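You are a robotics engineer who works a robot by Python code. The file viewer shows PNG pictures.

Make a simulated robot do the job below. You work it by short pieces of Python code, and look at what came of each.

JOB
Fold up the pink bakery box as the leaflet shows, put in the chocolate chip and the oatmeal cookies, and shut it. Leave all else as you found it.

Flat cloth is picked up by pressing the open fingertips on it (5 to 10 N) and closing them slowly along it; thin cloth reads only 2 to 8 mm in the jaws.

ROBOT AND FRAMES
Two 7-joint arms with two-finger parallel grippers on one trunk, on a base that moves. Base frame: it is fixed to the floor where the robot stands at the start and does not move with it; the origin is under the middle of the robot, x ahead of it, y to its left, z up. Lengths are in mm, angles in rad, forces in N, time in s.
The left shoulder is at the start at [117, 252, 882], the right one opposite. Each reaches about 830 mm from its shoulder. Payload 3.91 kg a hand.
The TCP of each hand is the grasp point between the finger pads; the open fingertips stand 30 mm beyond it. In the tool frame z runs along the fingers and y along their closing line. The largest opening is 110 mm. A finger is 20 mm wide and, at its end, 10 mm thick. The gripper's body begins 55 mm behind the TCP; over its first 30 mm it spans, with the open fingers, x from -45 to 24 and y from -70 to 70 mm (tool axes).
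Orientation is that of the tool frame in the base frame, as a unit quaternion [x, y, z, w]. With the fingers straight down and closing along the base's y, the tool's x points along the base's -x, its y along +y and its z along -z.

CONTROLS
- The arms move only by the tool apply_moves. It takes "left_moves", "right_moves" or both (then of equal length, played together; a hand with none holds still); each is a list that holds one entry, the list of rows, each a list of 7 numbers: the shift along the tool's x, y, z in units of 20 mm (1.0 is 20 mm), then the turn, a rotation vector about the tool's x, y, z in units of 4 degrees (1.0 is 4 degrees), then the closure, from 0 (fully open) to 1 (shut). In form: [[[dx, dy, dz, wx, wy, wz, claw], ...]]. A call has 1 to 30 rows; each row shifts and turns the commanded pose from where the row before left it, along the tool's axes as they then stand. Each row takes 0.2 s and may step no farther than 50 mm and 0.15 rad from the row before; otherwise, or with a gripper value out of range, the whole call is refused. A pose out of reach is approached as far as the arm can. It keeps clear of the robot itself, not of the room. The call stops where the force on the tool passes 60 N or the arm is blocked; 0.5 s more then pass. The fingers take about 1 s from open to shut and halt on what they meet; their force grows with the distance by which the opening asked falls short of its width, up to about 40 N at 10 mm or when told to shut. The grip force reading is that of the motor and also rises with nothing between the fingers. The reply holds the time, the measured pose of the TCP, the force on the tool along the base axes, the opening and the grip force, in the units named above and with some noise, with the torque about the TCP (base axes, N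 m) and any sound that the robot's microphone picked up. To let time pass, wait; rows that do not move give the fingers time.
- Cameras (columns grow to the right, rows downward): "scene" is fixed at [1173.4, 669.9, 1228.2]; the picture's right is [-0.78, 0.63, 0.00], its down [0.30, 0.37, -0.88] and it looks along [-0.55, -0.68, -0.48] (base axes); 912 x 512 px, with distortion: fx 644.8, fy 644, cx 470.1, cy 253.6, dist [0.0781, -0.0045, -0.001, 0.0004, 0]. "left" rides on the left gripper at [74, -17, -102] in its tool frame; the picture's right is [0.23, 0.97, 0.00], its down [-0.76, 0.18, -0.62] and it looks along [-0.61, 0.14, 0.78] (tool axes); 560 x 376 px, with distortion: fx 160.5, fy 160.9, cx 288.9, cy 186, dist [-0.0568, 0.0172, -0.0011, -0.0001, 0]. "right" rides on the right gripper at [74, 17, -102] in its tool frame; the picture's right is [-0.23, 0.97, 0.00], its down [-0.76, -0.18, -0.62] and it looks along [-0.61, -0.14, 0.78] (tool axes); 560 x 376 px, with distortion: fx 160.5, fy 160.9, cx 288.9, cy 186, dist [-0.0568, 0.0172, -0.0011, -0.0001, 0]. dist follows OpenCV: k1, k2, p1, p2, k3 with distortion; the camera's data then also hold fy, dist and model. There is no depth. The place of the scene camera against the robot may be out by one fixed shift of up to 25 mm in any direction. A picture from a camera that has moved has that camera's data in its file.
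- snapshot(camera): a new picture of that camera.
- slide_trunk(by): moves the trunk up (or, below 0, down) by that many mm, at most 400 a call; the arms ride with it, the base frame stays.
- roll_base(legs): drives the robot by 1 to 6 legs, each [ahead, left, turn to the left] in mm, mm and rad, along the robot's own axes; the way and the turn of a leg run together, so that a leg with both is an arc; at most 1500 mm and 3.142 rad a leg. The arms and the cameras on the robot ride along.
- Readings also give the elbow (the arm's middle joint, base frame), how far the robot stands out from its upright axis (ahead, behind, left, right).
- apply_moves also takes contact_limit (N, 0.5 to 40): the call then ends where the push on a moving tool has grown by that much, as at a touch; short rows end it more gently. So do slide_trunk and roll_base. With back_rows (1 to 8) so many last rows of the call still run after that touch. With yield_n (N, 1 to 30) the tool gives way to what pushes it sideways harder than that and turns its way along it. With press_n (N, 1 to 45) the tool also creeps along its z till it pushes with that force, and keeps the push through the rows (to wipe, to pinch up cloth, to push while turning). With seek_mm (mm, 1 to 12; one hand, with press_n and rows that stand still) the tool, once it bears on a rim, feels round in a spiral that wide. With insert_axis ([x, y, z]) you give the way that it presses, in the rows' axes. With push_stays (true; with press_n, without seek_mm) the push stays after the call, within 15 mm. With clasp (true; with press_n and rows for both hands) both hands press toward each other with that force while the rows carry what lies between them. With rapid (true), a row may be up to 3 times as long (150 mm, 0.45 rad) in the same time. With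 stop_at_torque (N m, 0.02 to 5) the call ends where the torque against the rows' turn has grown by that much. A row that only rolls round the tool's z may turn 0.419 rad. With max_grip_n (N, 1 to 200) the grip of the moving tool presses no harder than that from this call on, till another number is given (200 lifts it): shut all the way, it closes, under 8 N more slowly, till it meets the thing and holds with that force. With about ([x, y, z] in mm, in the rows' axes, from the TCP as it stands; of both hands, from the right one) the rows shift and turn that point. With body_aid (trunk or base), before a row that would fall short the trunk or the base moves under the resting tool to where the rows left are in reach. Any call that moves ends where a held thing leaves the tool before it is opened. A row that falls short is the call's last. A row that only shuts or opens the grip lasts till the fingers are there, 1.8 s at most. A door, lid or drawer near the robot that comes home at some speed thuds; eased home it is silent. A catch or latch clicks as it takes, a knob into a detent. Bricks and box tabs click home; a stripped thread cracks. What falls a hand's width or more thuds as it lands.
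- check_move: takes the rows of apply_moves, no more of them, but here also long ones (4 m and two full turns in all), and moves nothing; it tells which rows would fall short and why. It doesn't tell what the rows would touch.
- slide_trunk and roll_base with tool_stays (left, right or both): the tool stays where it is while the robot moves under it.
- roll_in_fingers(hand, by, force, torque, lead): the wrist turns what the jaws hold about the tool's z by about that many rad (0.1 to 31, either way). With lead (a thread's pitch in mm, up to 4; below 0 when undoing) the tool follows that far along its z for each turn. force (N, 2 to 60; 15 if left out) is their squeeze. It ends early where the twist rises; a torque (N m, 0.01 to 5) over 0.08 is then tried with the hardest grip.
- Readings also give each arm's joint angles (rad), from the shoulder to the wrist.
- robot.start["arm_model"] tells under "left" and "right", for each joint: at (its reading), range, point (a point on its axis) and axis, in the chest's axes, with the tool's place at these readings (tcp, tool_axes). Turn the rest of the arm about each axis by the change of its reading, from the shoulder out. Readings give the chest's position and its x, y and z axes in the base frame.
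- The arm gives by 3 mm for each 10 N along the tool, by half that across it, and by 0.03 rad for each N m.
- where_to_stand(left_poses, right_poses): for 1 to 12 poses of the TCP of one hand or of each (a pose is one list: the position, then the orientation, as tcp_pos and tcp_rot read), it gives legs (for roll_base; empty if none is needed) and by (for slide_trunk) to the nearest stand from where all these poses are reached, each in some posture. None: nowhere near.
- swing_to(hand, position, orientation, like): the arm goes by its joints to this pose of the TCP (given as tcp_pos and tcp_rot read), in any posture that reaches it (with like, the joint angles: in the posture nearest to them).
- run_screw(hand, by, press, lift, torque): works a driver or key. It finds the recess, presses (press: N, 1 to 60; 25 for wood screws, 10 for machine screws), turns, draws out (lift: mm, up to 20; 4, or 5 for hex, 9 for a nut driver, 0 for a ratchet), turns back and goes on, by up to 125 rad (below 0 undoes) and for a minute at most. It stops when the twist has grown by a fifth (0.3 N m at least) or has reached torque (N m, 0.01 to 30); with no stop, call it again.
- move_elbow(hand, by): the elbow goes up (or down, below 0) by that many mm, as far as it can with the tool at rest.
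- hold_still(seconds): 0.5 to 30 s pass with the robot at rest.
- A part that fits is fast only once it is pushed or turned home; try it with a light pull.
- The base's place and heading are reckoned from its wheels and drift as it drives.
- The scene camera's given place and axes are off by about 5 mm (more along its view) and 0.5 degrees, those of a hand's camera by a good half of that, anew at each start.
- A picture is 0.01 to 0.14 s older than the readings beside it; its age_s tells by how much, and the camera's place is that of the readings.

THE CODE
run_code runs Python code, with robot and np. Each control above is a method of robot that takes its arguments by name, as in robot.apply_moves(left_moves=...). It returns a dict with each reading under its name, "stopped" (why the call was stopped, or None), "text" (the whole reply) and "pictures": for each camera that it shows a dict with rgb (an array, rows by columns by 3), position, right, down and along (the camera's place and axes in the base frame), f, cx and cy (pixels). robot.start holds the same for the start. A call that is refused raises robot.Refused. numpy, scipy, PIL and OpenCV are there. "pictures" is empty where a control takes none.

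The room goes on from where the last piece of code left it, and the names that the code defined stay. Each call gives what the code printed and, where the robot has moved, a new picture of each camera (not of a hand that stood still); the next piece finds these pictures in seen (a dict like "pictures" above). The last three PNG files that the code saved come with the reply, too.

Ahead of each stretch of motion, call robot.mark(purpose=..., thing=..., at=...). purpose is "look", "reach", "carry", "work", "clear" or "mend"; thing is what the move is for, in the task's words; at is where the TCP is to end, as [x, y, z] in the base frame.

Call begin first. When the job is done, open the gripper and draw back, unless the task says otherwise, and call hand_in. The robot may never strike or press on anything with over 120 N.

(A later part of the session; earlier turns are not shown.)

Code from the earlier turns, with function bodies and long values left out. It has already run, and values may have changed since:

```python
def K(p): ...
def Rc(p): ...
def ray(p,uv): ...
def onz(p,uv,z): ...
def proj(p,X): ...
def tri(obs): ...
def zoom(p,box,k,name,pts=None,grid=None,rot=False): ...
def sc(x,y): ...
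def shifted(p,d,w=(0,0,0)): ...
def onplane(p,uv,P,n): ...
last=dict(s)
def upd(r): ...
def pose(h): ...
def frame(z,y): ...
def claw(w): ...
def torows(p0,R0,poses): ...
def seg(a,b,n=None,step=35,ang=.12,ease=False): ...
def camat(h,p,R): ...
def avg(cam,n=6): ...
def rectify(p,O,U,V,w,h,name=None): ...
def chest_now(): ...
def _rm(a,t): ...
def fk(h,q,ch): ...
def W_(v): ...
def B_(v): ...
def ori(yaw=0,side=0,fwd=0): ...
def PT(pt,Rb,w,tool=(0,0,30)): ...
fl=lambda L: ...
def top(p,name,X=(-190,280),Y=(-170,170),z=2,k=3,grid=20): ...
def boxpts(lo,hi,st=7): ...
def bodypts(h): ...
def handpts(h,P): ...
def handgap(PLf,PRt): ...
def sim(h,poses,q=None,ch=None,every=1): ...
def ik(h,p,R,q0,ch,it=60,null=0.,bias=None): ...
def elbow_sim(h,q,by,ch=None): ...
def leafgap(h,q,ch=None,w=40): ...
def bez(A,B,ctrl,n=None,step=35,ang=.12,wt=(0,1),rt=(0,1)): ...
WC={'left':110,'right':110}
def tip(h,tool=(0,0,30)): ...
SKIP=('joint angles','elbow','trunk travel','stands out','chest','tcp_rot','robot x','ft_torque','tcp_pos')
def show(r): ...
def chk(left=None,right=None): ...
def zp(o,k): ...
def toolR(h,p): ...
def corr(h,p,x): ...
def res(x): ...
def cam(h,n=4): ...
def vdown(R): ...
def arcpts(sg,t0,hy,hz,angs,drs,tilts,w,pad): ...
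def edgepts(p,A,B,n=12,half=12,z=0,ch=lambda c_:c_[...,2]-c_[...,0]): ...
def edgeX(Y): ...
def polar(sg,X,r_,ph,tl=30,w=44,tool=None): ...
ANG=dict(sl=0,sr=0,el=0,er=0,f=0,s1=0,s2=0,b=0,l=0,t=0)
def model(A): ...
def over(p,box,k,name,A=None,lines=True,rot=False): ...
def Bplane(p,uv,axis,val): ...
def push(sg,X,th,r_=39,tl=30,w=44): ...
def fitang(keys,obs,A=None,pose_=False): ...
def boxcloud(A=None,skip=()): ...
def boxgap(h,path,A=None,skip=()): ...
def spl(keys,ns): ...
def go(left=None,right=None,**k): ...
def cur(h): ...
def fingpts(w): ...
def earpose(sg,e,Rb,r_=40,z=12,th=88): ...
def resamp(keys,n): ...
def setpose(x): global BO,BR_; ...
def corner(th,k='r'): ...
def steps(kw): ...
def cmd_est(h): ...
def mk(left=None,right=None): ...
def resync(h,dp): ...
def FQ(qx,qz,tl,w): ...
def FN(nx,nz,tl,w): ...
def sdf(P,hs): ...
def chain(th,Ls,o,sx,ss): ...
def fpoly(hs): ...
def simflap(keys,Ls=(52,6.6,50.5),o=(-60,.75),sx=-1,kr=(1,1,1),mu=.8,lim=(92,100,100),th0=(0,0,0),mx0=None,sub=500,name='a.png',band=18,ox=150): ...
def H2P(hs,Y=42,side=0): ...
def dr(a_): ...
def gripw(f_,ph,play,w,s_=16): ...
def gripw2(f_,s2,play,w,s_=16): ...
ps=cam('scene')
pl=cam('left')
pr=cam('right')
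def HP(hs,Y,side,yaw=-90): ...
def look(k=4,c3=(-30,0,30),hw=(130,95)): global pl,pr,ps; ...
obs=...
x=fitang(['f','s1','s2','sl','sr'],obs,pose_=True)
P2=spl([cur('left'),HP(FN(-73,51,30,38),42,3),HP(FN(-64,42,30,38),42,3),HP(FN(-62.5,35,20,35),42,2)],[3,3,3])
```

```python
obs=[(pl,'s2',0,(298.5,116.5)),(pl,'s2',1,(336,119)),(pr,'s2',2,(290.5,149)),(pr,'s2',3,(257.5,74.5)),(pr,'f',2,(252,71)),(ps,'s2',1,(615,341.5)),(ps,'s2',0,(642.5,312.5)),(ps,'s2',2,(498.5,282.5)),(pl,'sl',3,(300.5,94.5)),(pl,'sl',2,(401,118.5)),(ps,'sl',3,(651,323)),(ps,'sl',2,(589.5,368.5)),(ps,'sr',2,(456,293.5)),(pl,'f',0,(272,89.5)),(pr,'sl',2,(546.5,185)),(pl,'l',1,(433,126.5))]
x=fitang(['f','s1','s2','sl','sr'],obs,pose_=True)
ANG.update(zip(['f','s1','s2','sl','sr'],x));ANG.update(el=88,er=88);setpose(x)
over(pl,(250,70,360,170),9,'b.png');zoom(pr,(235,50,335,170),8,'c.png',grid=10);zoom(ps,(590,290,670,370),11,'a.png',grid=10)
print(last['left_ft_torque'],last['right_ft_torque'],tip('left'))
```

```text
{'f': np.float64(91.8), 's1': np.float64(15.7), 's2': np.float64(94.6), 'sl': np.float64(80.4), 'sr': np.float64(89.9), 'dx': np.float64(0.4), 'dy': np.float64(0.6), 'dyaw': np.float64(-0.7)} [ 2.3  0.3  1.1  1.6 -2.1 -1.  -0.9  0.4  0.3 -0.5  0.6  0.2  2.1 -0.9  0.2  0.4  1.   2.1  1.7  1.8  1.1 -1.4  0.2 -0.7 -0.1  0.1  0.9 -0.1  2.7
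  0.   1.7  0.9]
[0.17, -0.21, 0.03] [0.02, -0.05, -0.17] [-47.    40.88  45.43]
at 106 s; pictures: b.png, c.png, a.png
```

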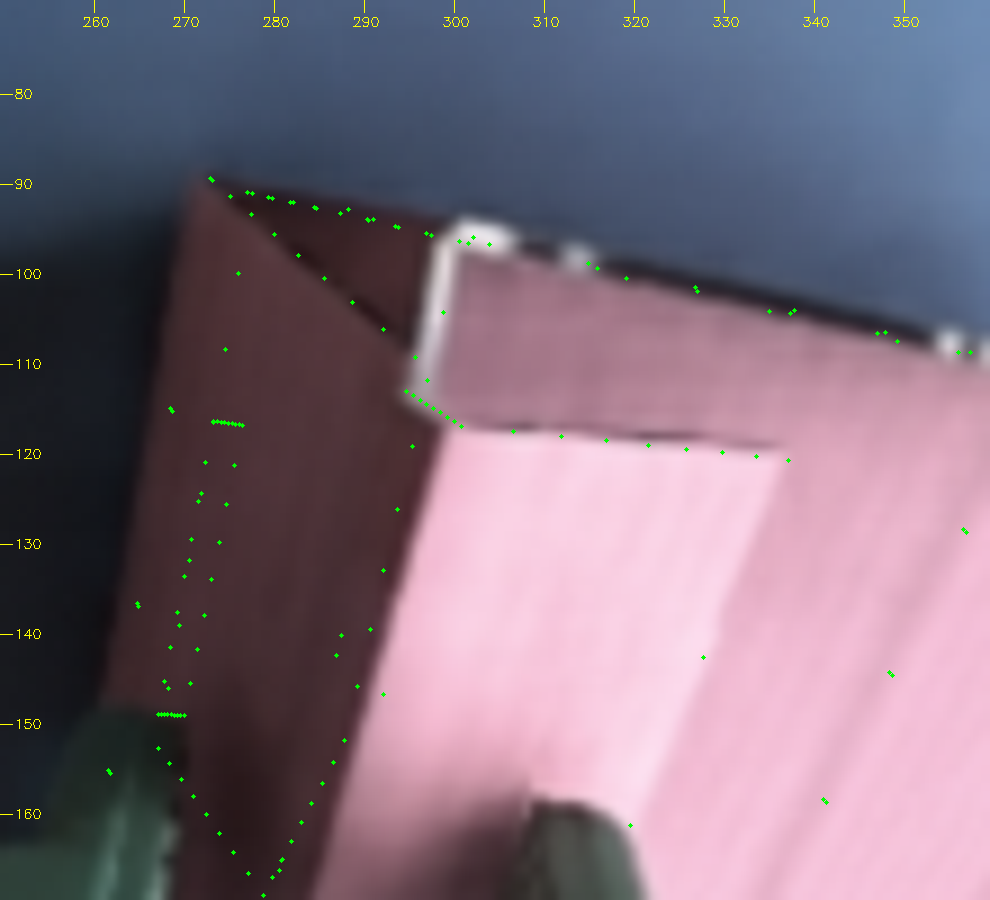

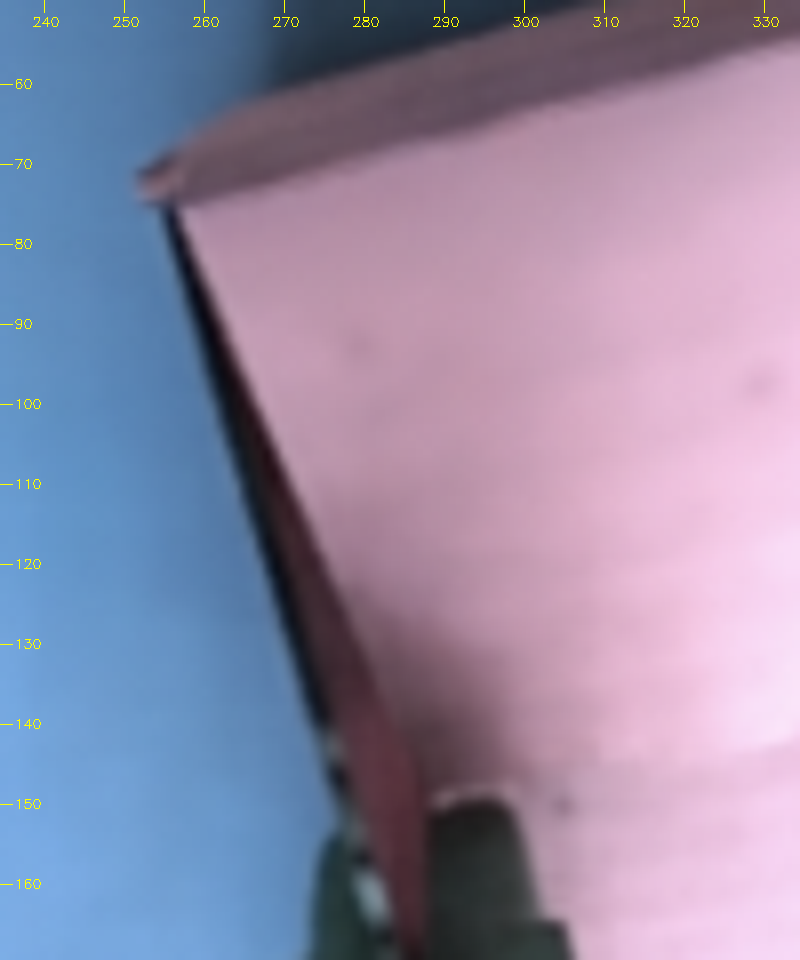

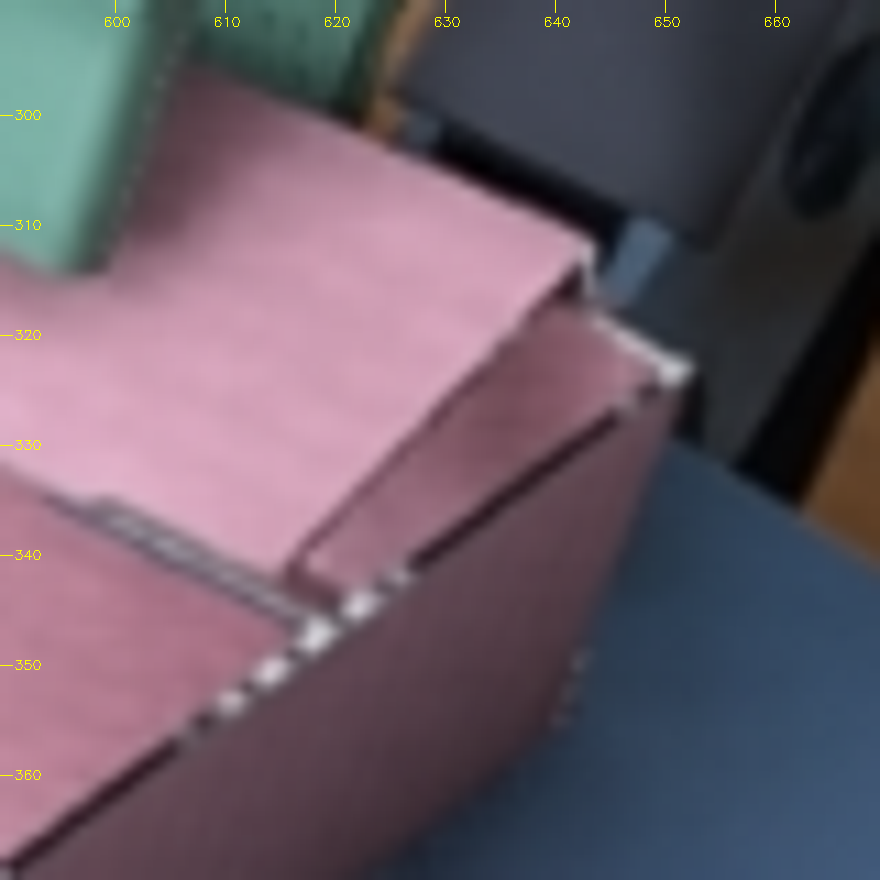

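```python
P3=spl([cur('left'),HP(FN(-62.5,30,13,34),41,2),HP(FN(-62.5,26,7,30),41,1.5),HP(FN(-62.5,21.5,2,24),41,1),HP(FN(-62,18,0,16),41,1)],[2,2,2,2])
print([int(handgap(p,cur('right'))) for p in P3])
robot.mark(purpose='work',thing='inner front wall of the pink bakery box',at=[float(v) for v in P3[-1][0]])
r=go(left=P3,contact_limit=15);look()
```

```text
[31, 31, 30, 30, 27, 23, 21, 20]
clock: 107.6 | left_force: [-2.7, 1.0, 1.7] | left_gripper_width: 28.4 | left_grasp_force: 16.0 | right_force: [2.7, -0.2, 0.9] | right_gripper_width: 1.2 | right_grasp_force: 40.2 | left joints allow a turn about the tool's z of: [2.967, -2.967] | stopped in row 6 (left hand): the force on the tool changed by as much as was asked; the commanded pose now lies on the row's line, as far along as the tool got
   tips L [-46.95  40.89  35.67] R [ 15.45 -91.24  11.02]
   err left [ 3.23  0.1  17.42] [-0.4  -7.32 -0.21]
at 108 s; pictures: scene, left, a.png, b.png, c.png
```

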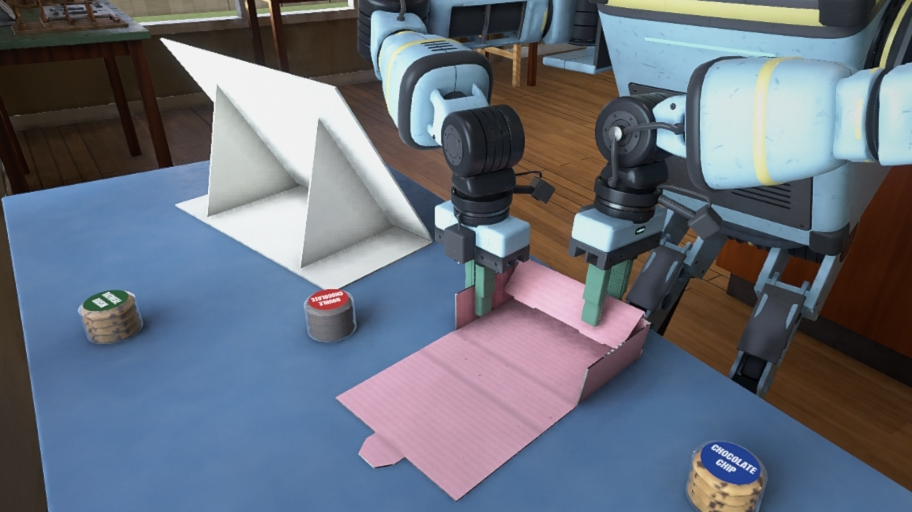

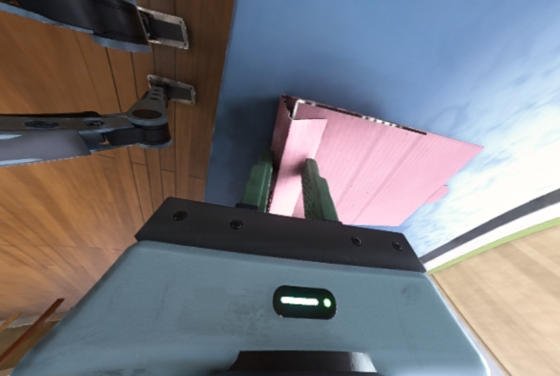

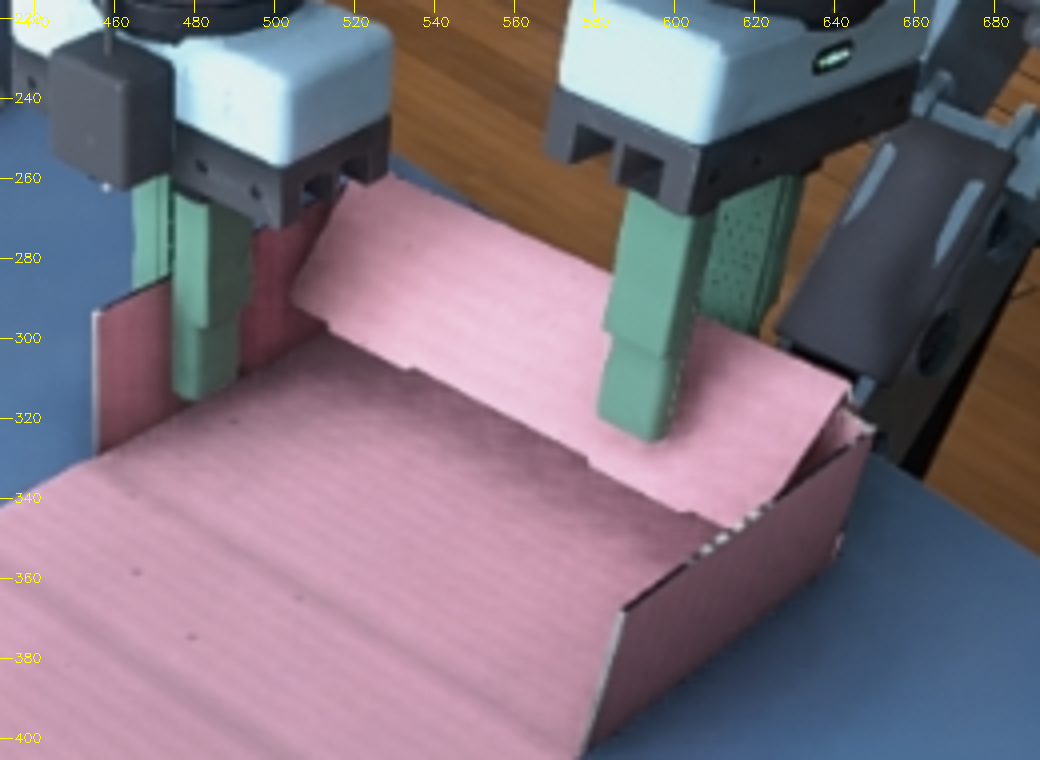

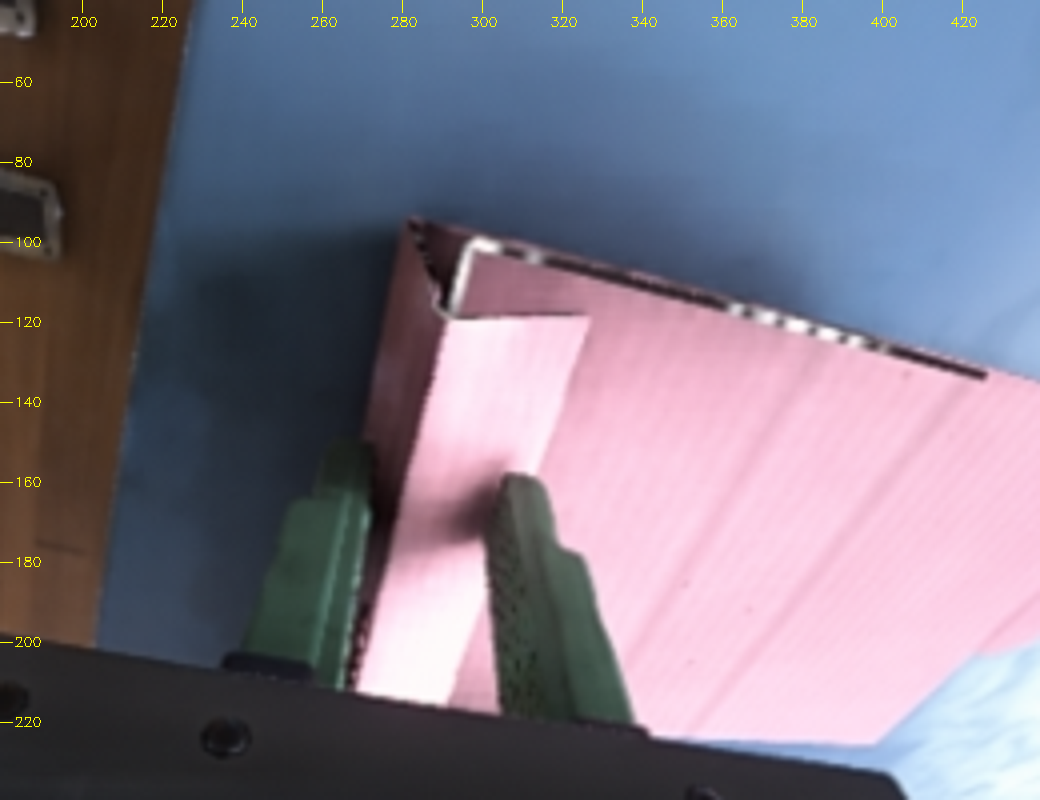

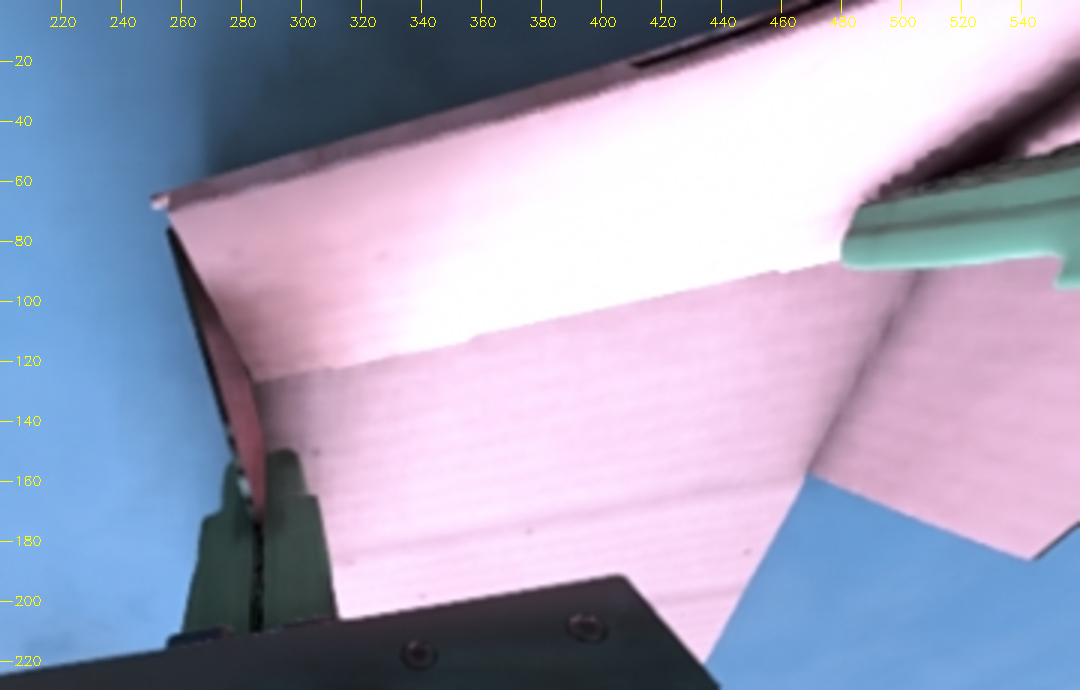

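```python
obs=[(pl,'s2',0,(292.5,119.3)),(pl,'s2',1,(326.5,118.3)),(pr,'s2',2,(285,127)),(pr,'s2',3,(255.5,69.5)),(pr,'f',2,(250,66.5)),(ps,'s2',0,(642.5,312)),(ps,'s2',2,(504,290)),(pl,'sl',3,(297.5,100)),(pl,'sl',2,(426,133)),(ps,'sl',3,(648.5,322.5)),(ps,'sl',2,(587,368)),(ps,'sr',2,(455.5,293.5)),(pl,'f',0,(282,94)),(pr,'sl',2,(544,185.5)),(pl,'l',1,(484,147))]
x=fitang(['f','s1','s2','sl','sr'],obs,pose_=True)
ANG.update(zip(['f','s1','s2','sl','sr'],x));setpose(x)
pl=cam('left',8);pr=cam('right',8);ps=cam('scene',8)
zoom(pl,(265,85,335,145),14,'b.png',grid=10);zoom(pr,(235,50,295,100),16,'c.png',grid=10);zoom(ps,(615,295,665,365),13,'a.png',grid=10)
print(last['left_ft_torque'],last['right_ft_torque'],tip('left'))
print(tri([(pl,(292.5,119.3)),(ps,(642.5,312))]))
```

```text
{'f': np.float64(89.6), 's1': np.float64(18.6), 's2': np.float64(114.1), 'sl': np.float64(81.0), 'sr': np.float64(90.7), 'dx': np.float64(1.1), 'dy': np.float64(-0.8), 'dyaw': np.float64(-0.6)} [-0.   1.5  0.3  2.1  0.3 -1.2  0.2  0.8  1.4 -0.7  1.9 -0.5  0.1 -0.5  0.7  1.9  0.5  2.5  1.9 -0.6 -0.2 -0.3  0.  -0.   0.5  1.2  3.2  1.6 -0.2
  1.3]
[0.03, 0.03, -0.11] [0.0, 0.03, -0.21] [-48.41  41.2   35.67]
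(array([639.44, 323.03, 837.03]), [1.1104700107893495, 1.1104700107893677])
at 108 s; pictures: b.png, c.png, a.png
```

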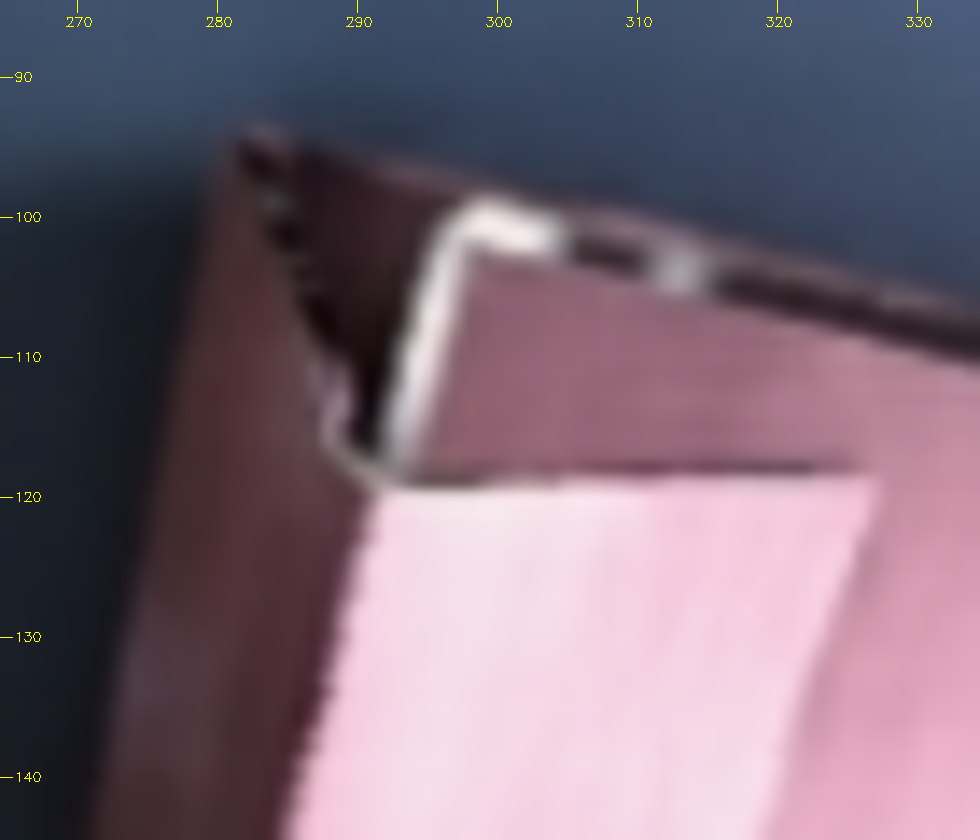

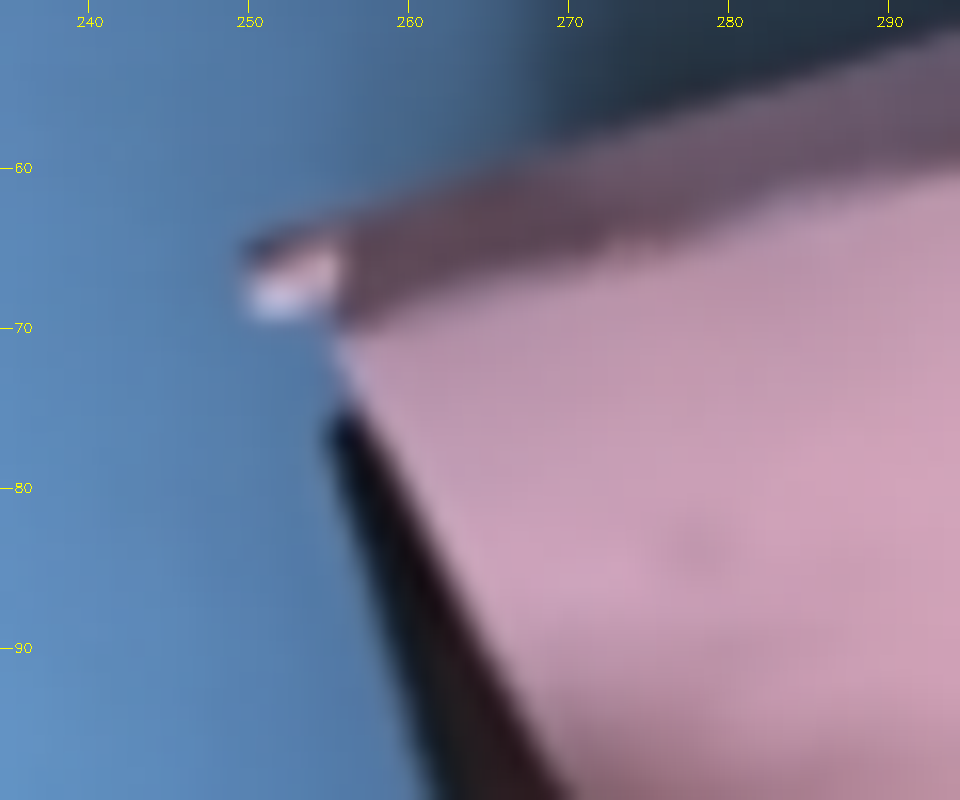

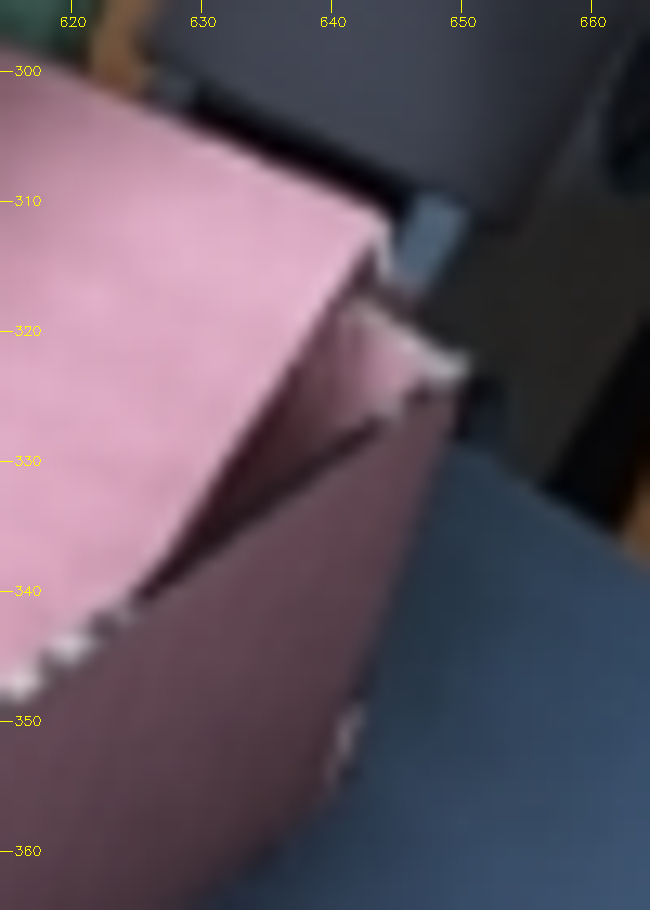

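```python
r=upd(robot.hold_still(seconds=1.5));show(r);print(r['left_ft_torque'],r['right_ft_torque'])
pl=cam('left',8);pr=cam('right',8);ps=cam('scene',8)
zoom(pl,(265,85,335,145),14,'b.png',grid=10);zoom(pr,(235,50,295,100),16,'c.png',grid=10);zoom(pr,(380,0,560,100),6,'a.png',grid=10)
```

```text
clock: 109.1 | left_force: [-3.6, -0.1, 2.2] | left_mean force: [-3.59, 0.28, 2.18] | left_gripper_width: 26.3 | left_grasp_force: 8.0 | right_force: [3.1, -0.3, -0.1] | right_mean force: [2.98, -0.54, -0.19] | right_gripper_width: 1.2 | right_grasp_force: 40.4
   tips L [-49.12  41.21  35.45] R [ 15.36 -90.33  11.02]
[0.03, 0.12, -0.08] [0.0, 0.0, -0.26]
at 109 s; pictures: scene, b.png, c.png, a.png
```

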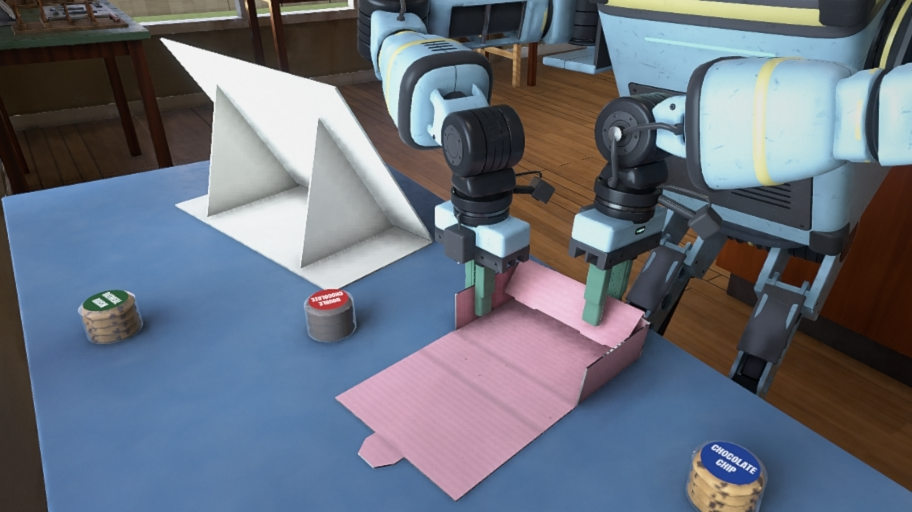

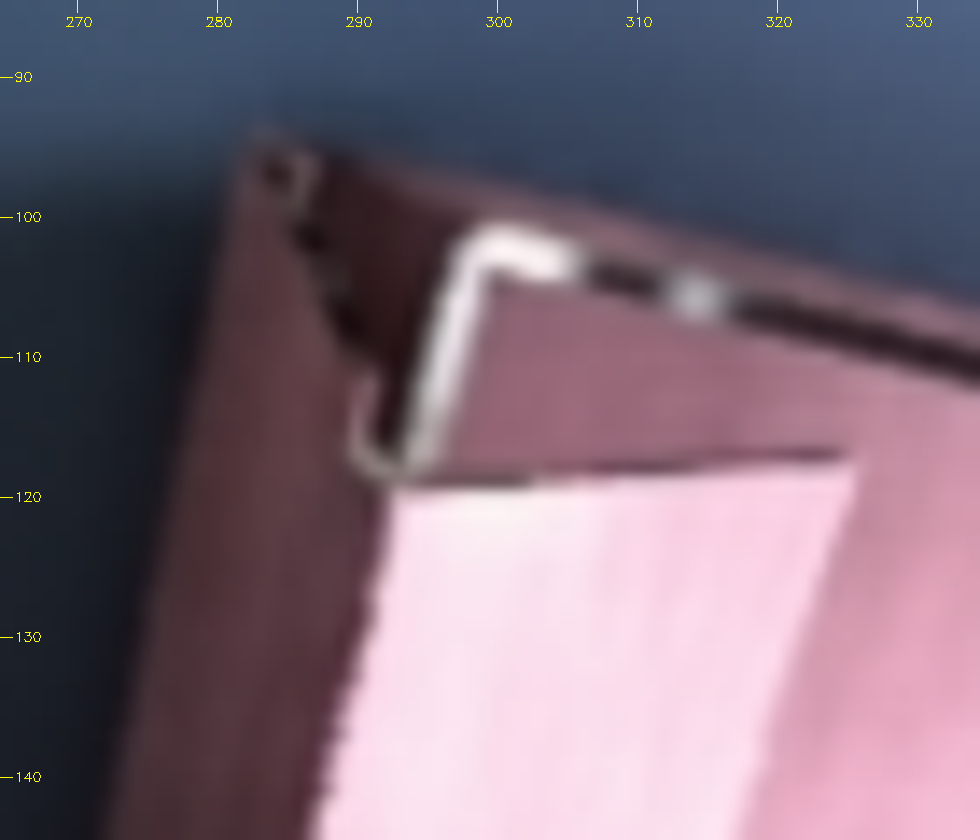

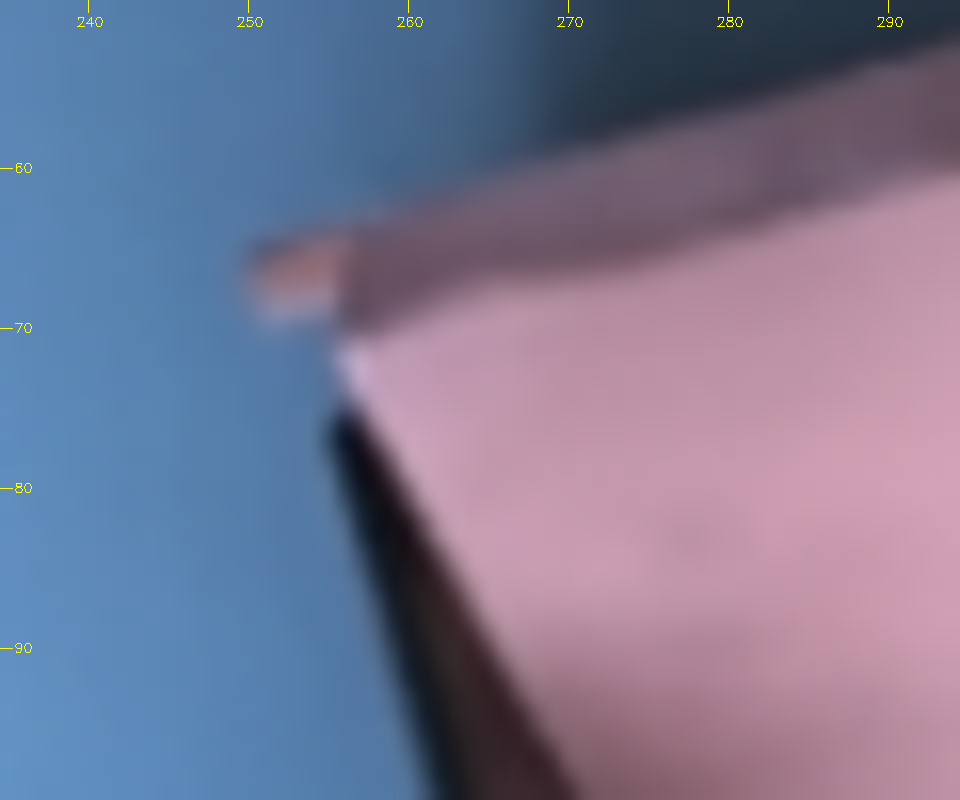

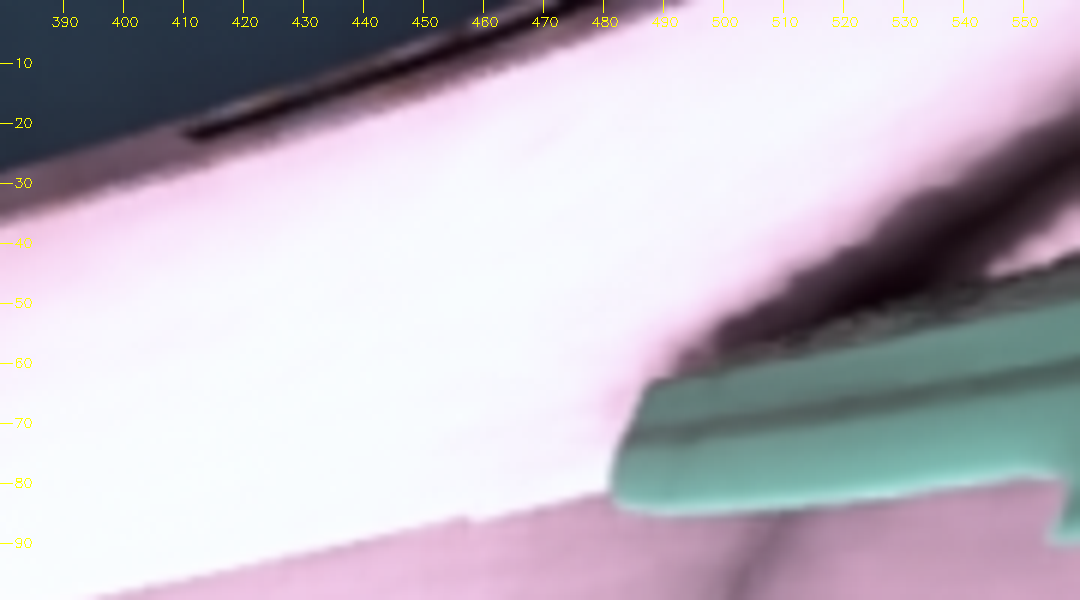

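```python
WC['left']=24.3
P3=spl([cur('left'),HP(FN(-63.5,28,3,17),41,1),HP(FN(-63,23,0,11),41,1)],[6,6])
P3+= [P3[-1]]*3
print([int(handgap(p,cur('right'))) for p in P3])
robot.mark(purpose='work',thing='inner front wall of the pink bakery box',at=[float(v) for v in P3[-1][0]])
r=go(left=P3,max_grip_n=25);look();print(r['left_ft_torque'],r['right_ft_torque'])
```

```text
[29, 29, 29, 29, 28, 28, 27, 26, 25, 24, 23, 22, 22, 22, 22]
clock: 112.2 | left_force: [-0.8, 2.3, 15.1] | left_mean force: [-0.46, 2.13, 16.33] | left_gripper_width: 14.1 | left_grasp_force: 10.4 | right_force: [3.1, -0.4, 1.7] | right_mean force: [2.54, -0.34, 1.34] | right_gripper_width: 1.2 | right_grasp_force: 39.7 | left joints allow a turn about the tool's z of: [2.793, -2.967]
   tips L [-55.29  42.54  29.63] R [ 14.87 -90.19  10.92]
   err left [1.85 1.67 6.62] [-0.24 -0.68  0.19]
[0.11, 0.03, 0.01] [-0.01, 0.01, -0.17]
at 113 s; pictures: scene, left, a.png, b.png, c.png
```

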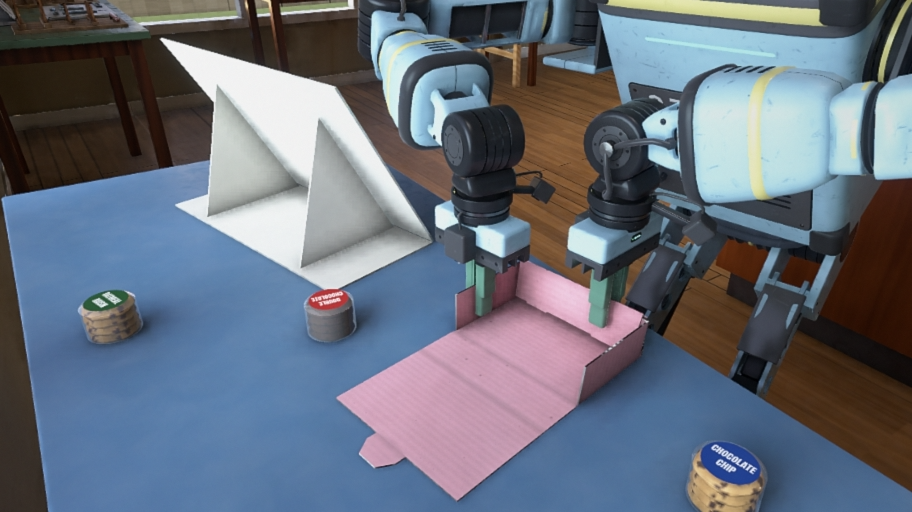

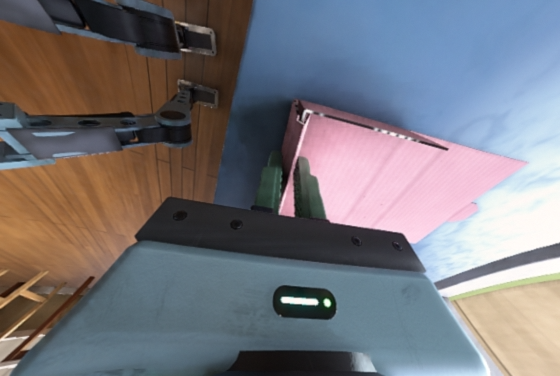

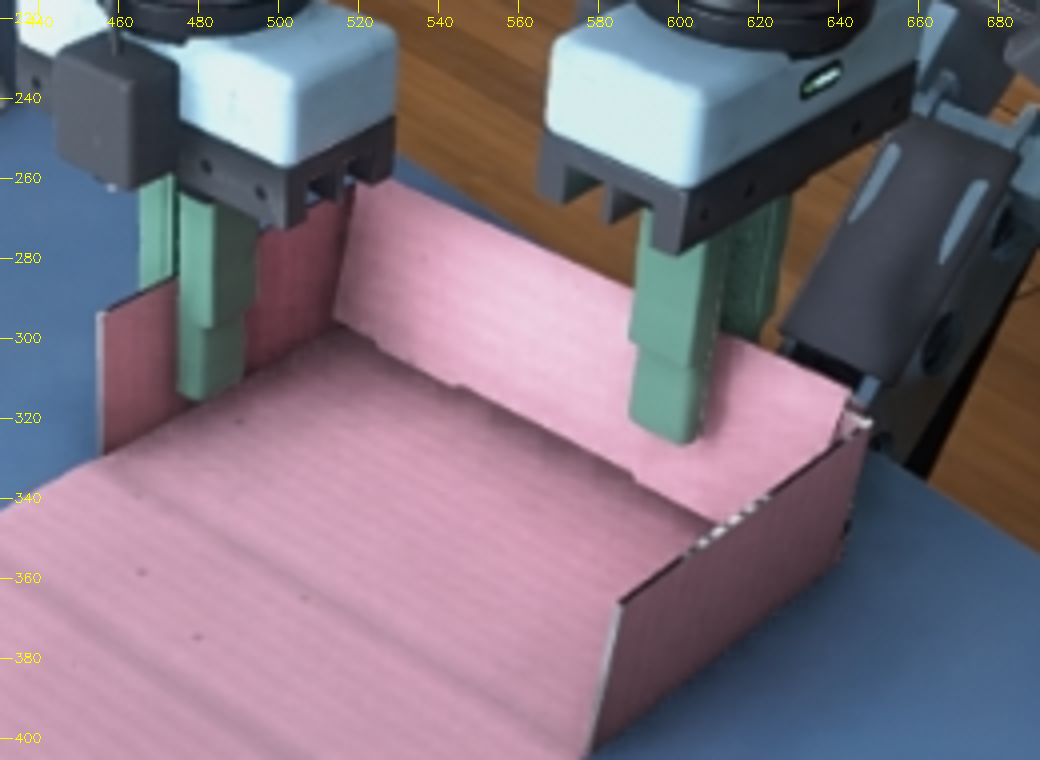

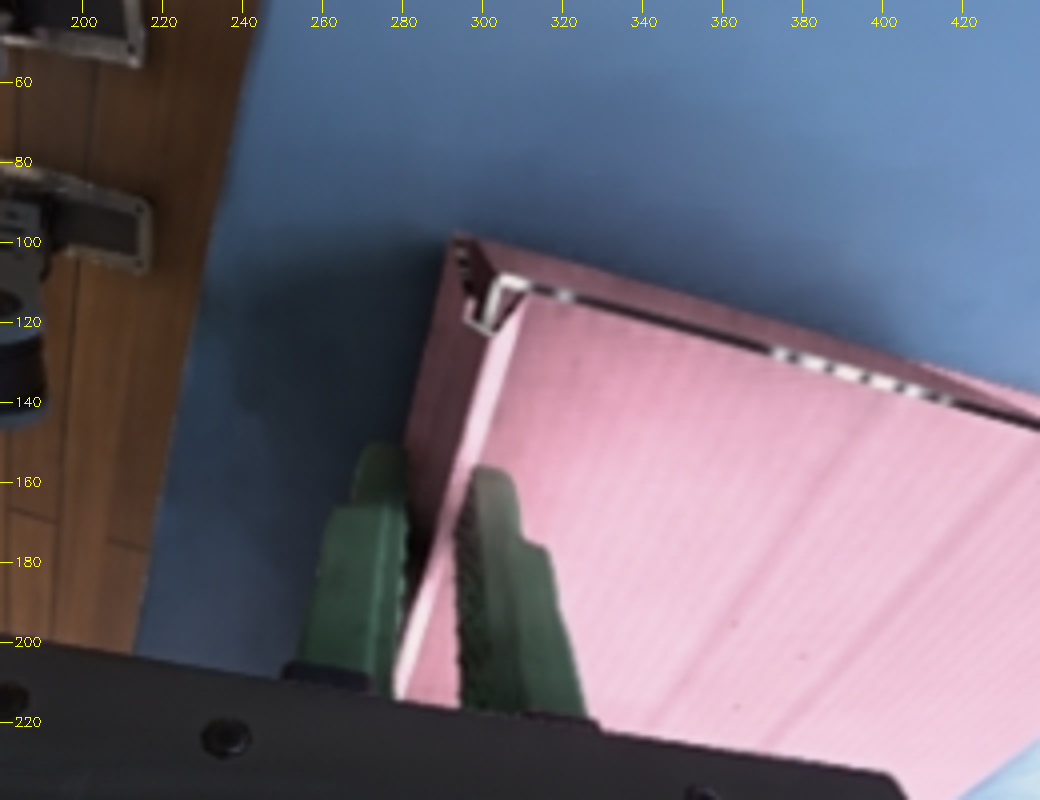

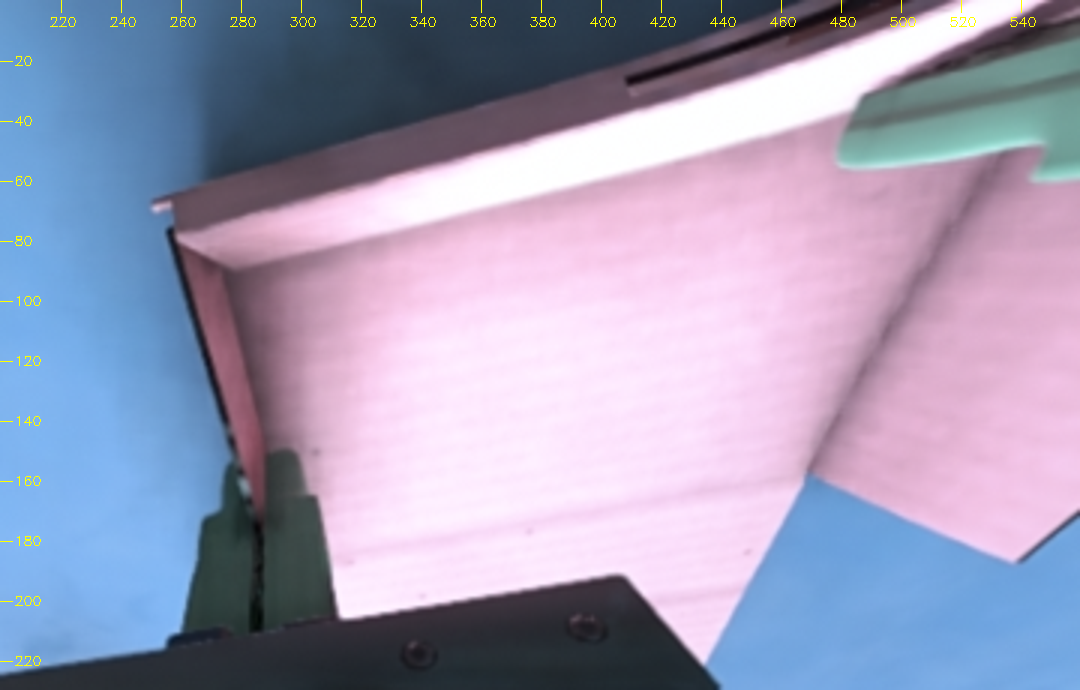

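```python
P3=spl([cur('left'),HP([-59,22,0,2],41.5,1)],[5]);P3+=[P3[-1]]*5
robot.mark(purpose='work',thing='inner front wall of the pink bakery box',at=[float(v) for v in P3[-1][0]])
r=go(left=P3);look();print(r['left_ft_torque'],r['right_ft_torque']);print([l for l in r['text'].split('\n') if 'sound' in l or 'click' in l or 'hear' in l]);print(SKIP)
```

```text
clock: 115.2 | left_force: [-0.8, 2.0, 9.8] | left_mean force: [-1.01, 1.48, 9.4] | left_gripper_width: 6.9 | left_grasp_force: 21.3 | right_force: [1.3, -0.9, 3.1] | right_mean force: [0.92, -0.57, 2.35] | right_gripper_width: 1.2 | right_grasp_force: 40.4 | left joints allow a turn about the tool's z of: [2.793, -2.967]
   tips L [-57.85  41.23  25.82] R [ 14.89 -90.25  11.22]
   err left [ 1.14 -0.15  3.82] [-0.22 -0.03  0.19]
[-0.11, 0.36, 0.01] [0.02, -0.11, -0.18]
[]
('joint angles', 'elbow', 'trunk travel', 'stands out', 'chest', 'tcp_rot', 'robot x', 'ft_torque', 'tcp_pos')
at 115 s; pictures: scene, left, a.png, b.png, c.png
```

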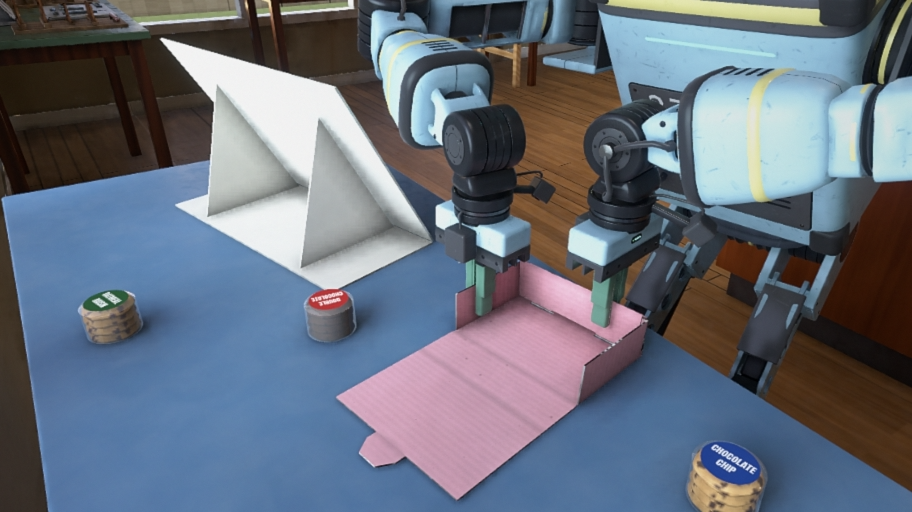

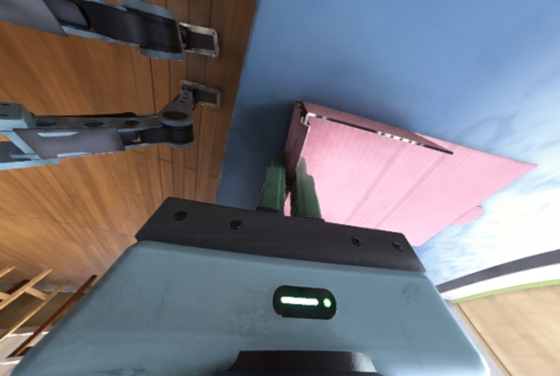

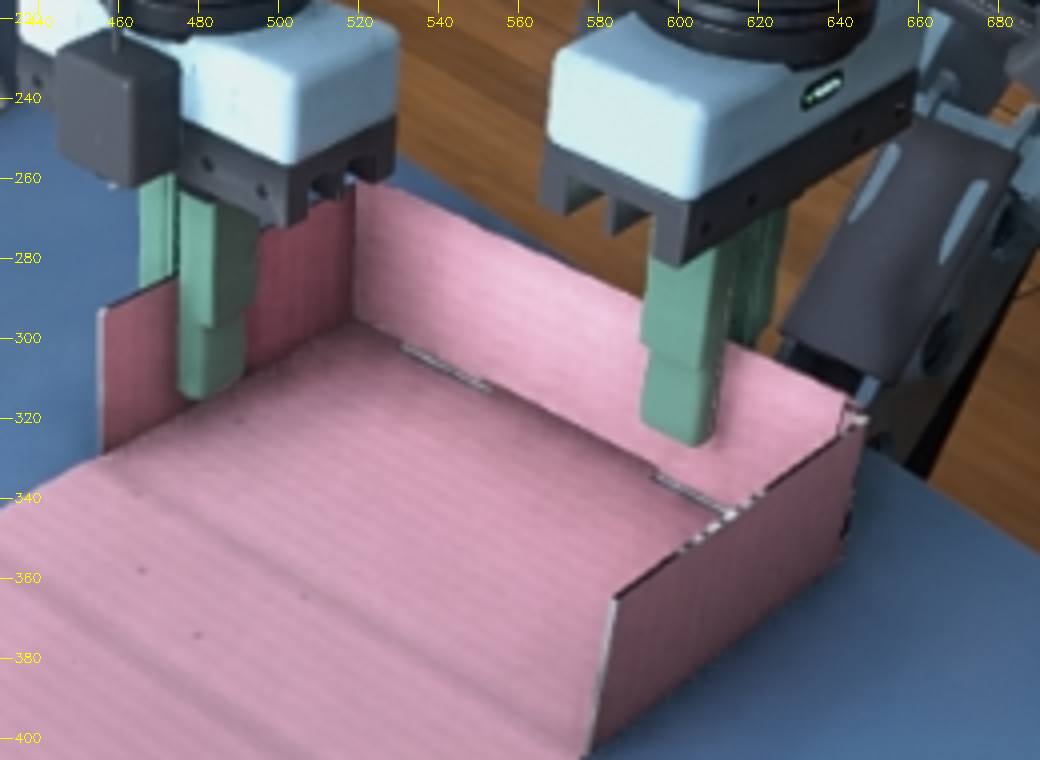

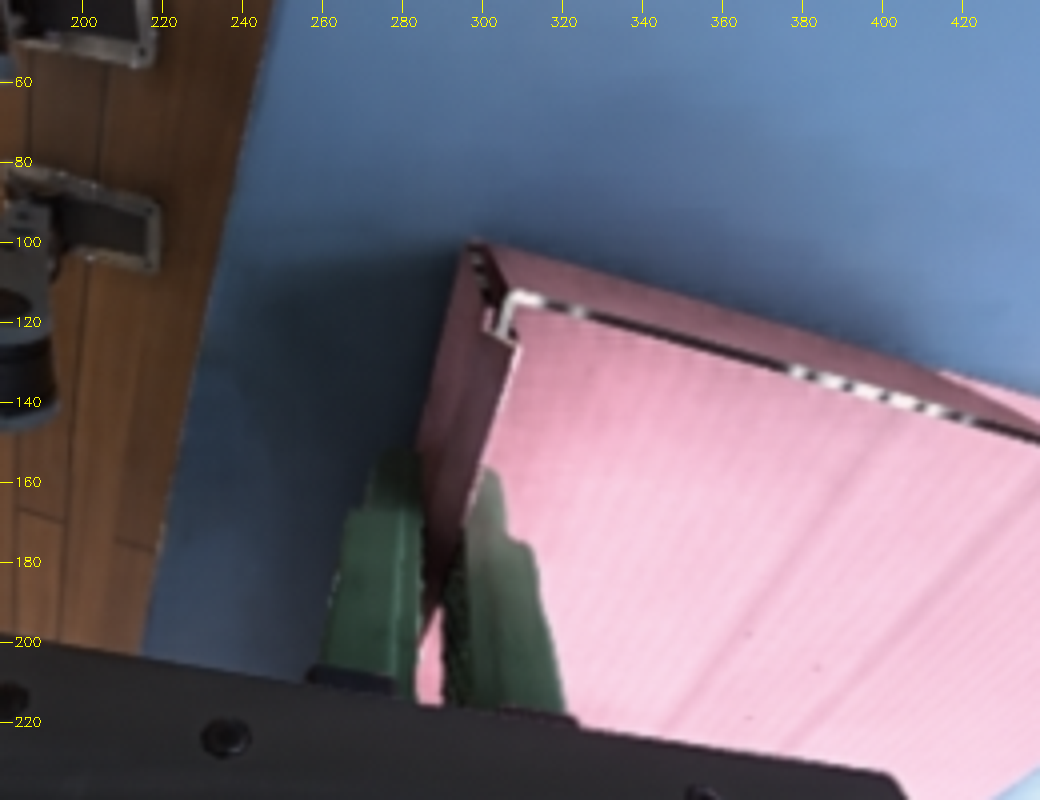

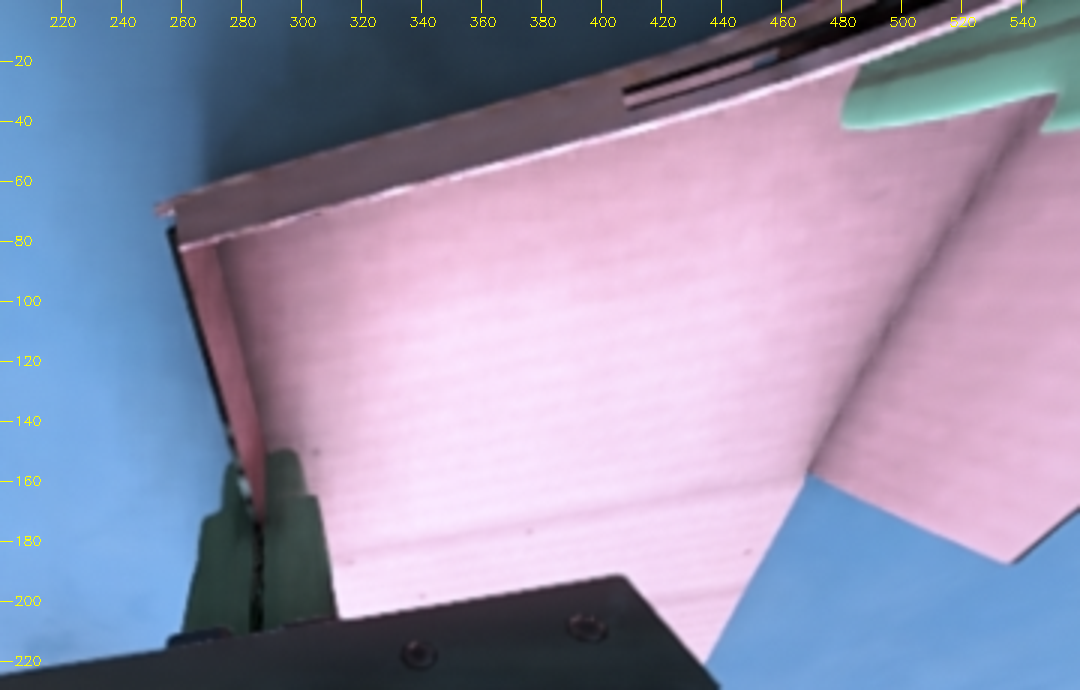

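```python
zoom(cam('scene',8),(510,280,630,350),9,'d.png',grid=10)
P3=spl([cur('left'),HP([-59,12,-0.5,2],41.5,1)],[5]);P3+=[P3[-1]]*3
print([int(handgap(p,cur('right'))) for p in P3])
robot.mark(purpose='work',thing='tabs of the inner front wall',at=[float(v) for v in P3[-1][0]])
r=go(left=P3);print(r['left_ft_torque'],r['right_ft_torque'])
ps=cam('scene',8);pr=cam('right');zoom(ps,(510,280,630,350),9,'a.png',grid=10);zoom(pr,(200,0,560,230),3,'c.png',grid=20)
```

```text
[22, 21, 20, 20, 19, 19, 19, 19]
clock: 116.9 | left_force: [-4.7, 2.5, 30.5] | left_mean force: [-4.42, 2.9, 30.33] | left_gripper_width: 7.1 | left_grasp_force: 22.2 | right_force: [3.3, 0.0, 1.1] | right_mean force: [3.69, -0.21, 1.62] | right_gripper_width: 1.2 | right_grasp_force: 39.8 | left joints allow a turn about the tool's z of: [2.793, -2.967]
   tips L [-58.43  40.66  25.23] R [ 14.84 -90.34  11.32]
   err left [ 0.34 -0.51 13.22] [-0.62 -0.43  0.03]
[0.0, 0.3, -0.03] [0.07, -0.1, -0.14]
at 117 s; pictures: scene, d.png, a.png, c.png
```

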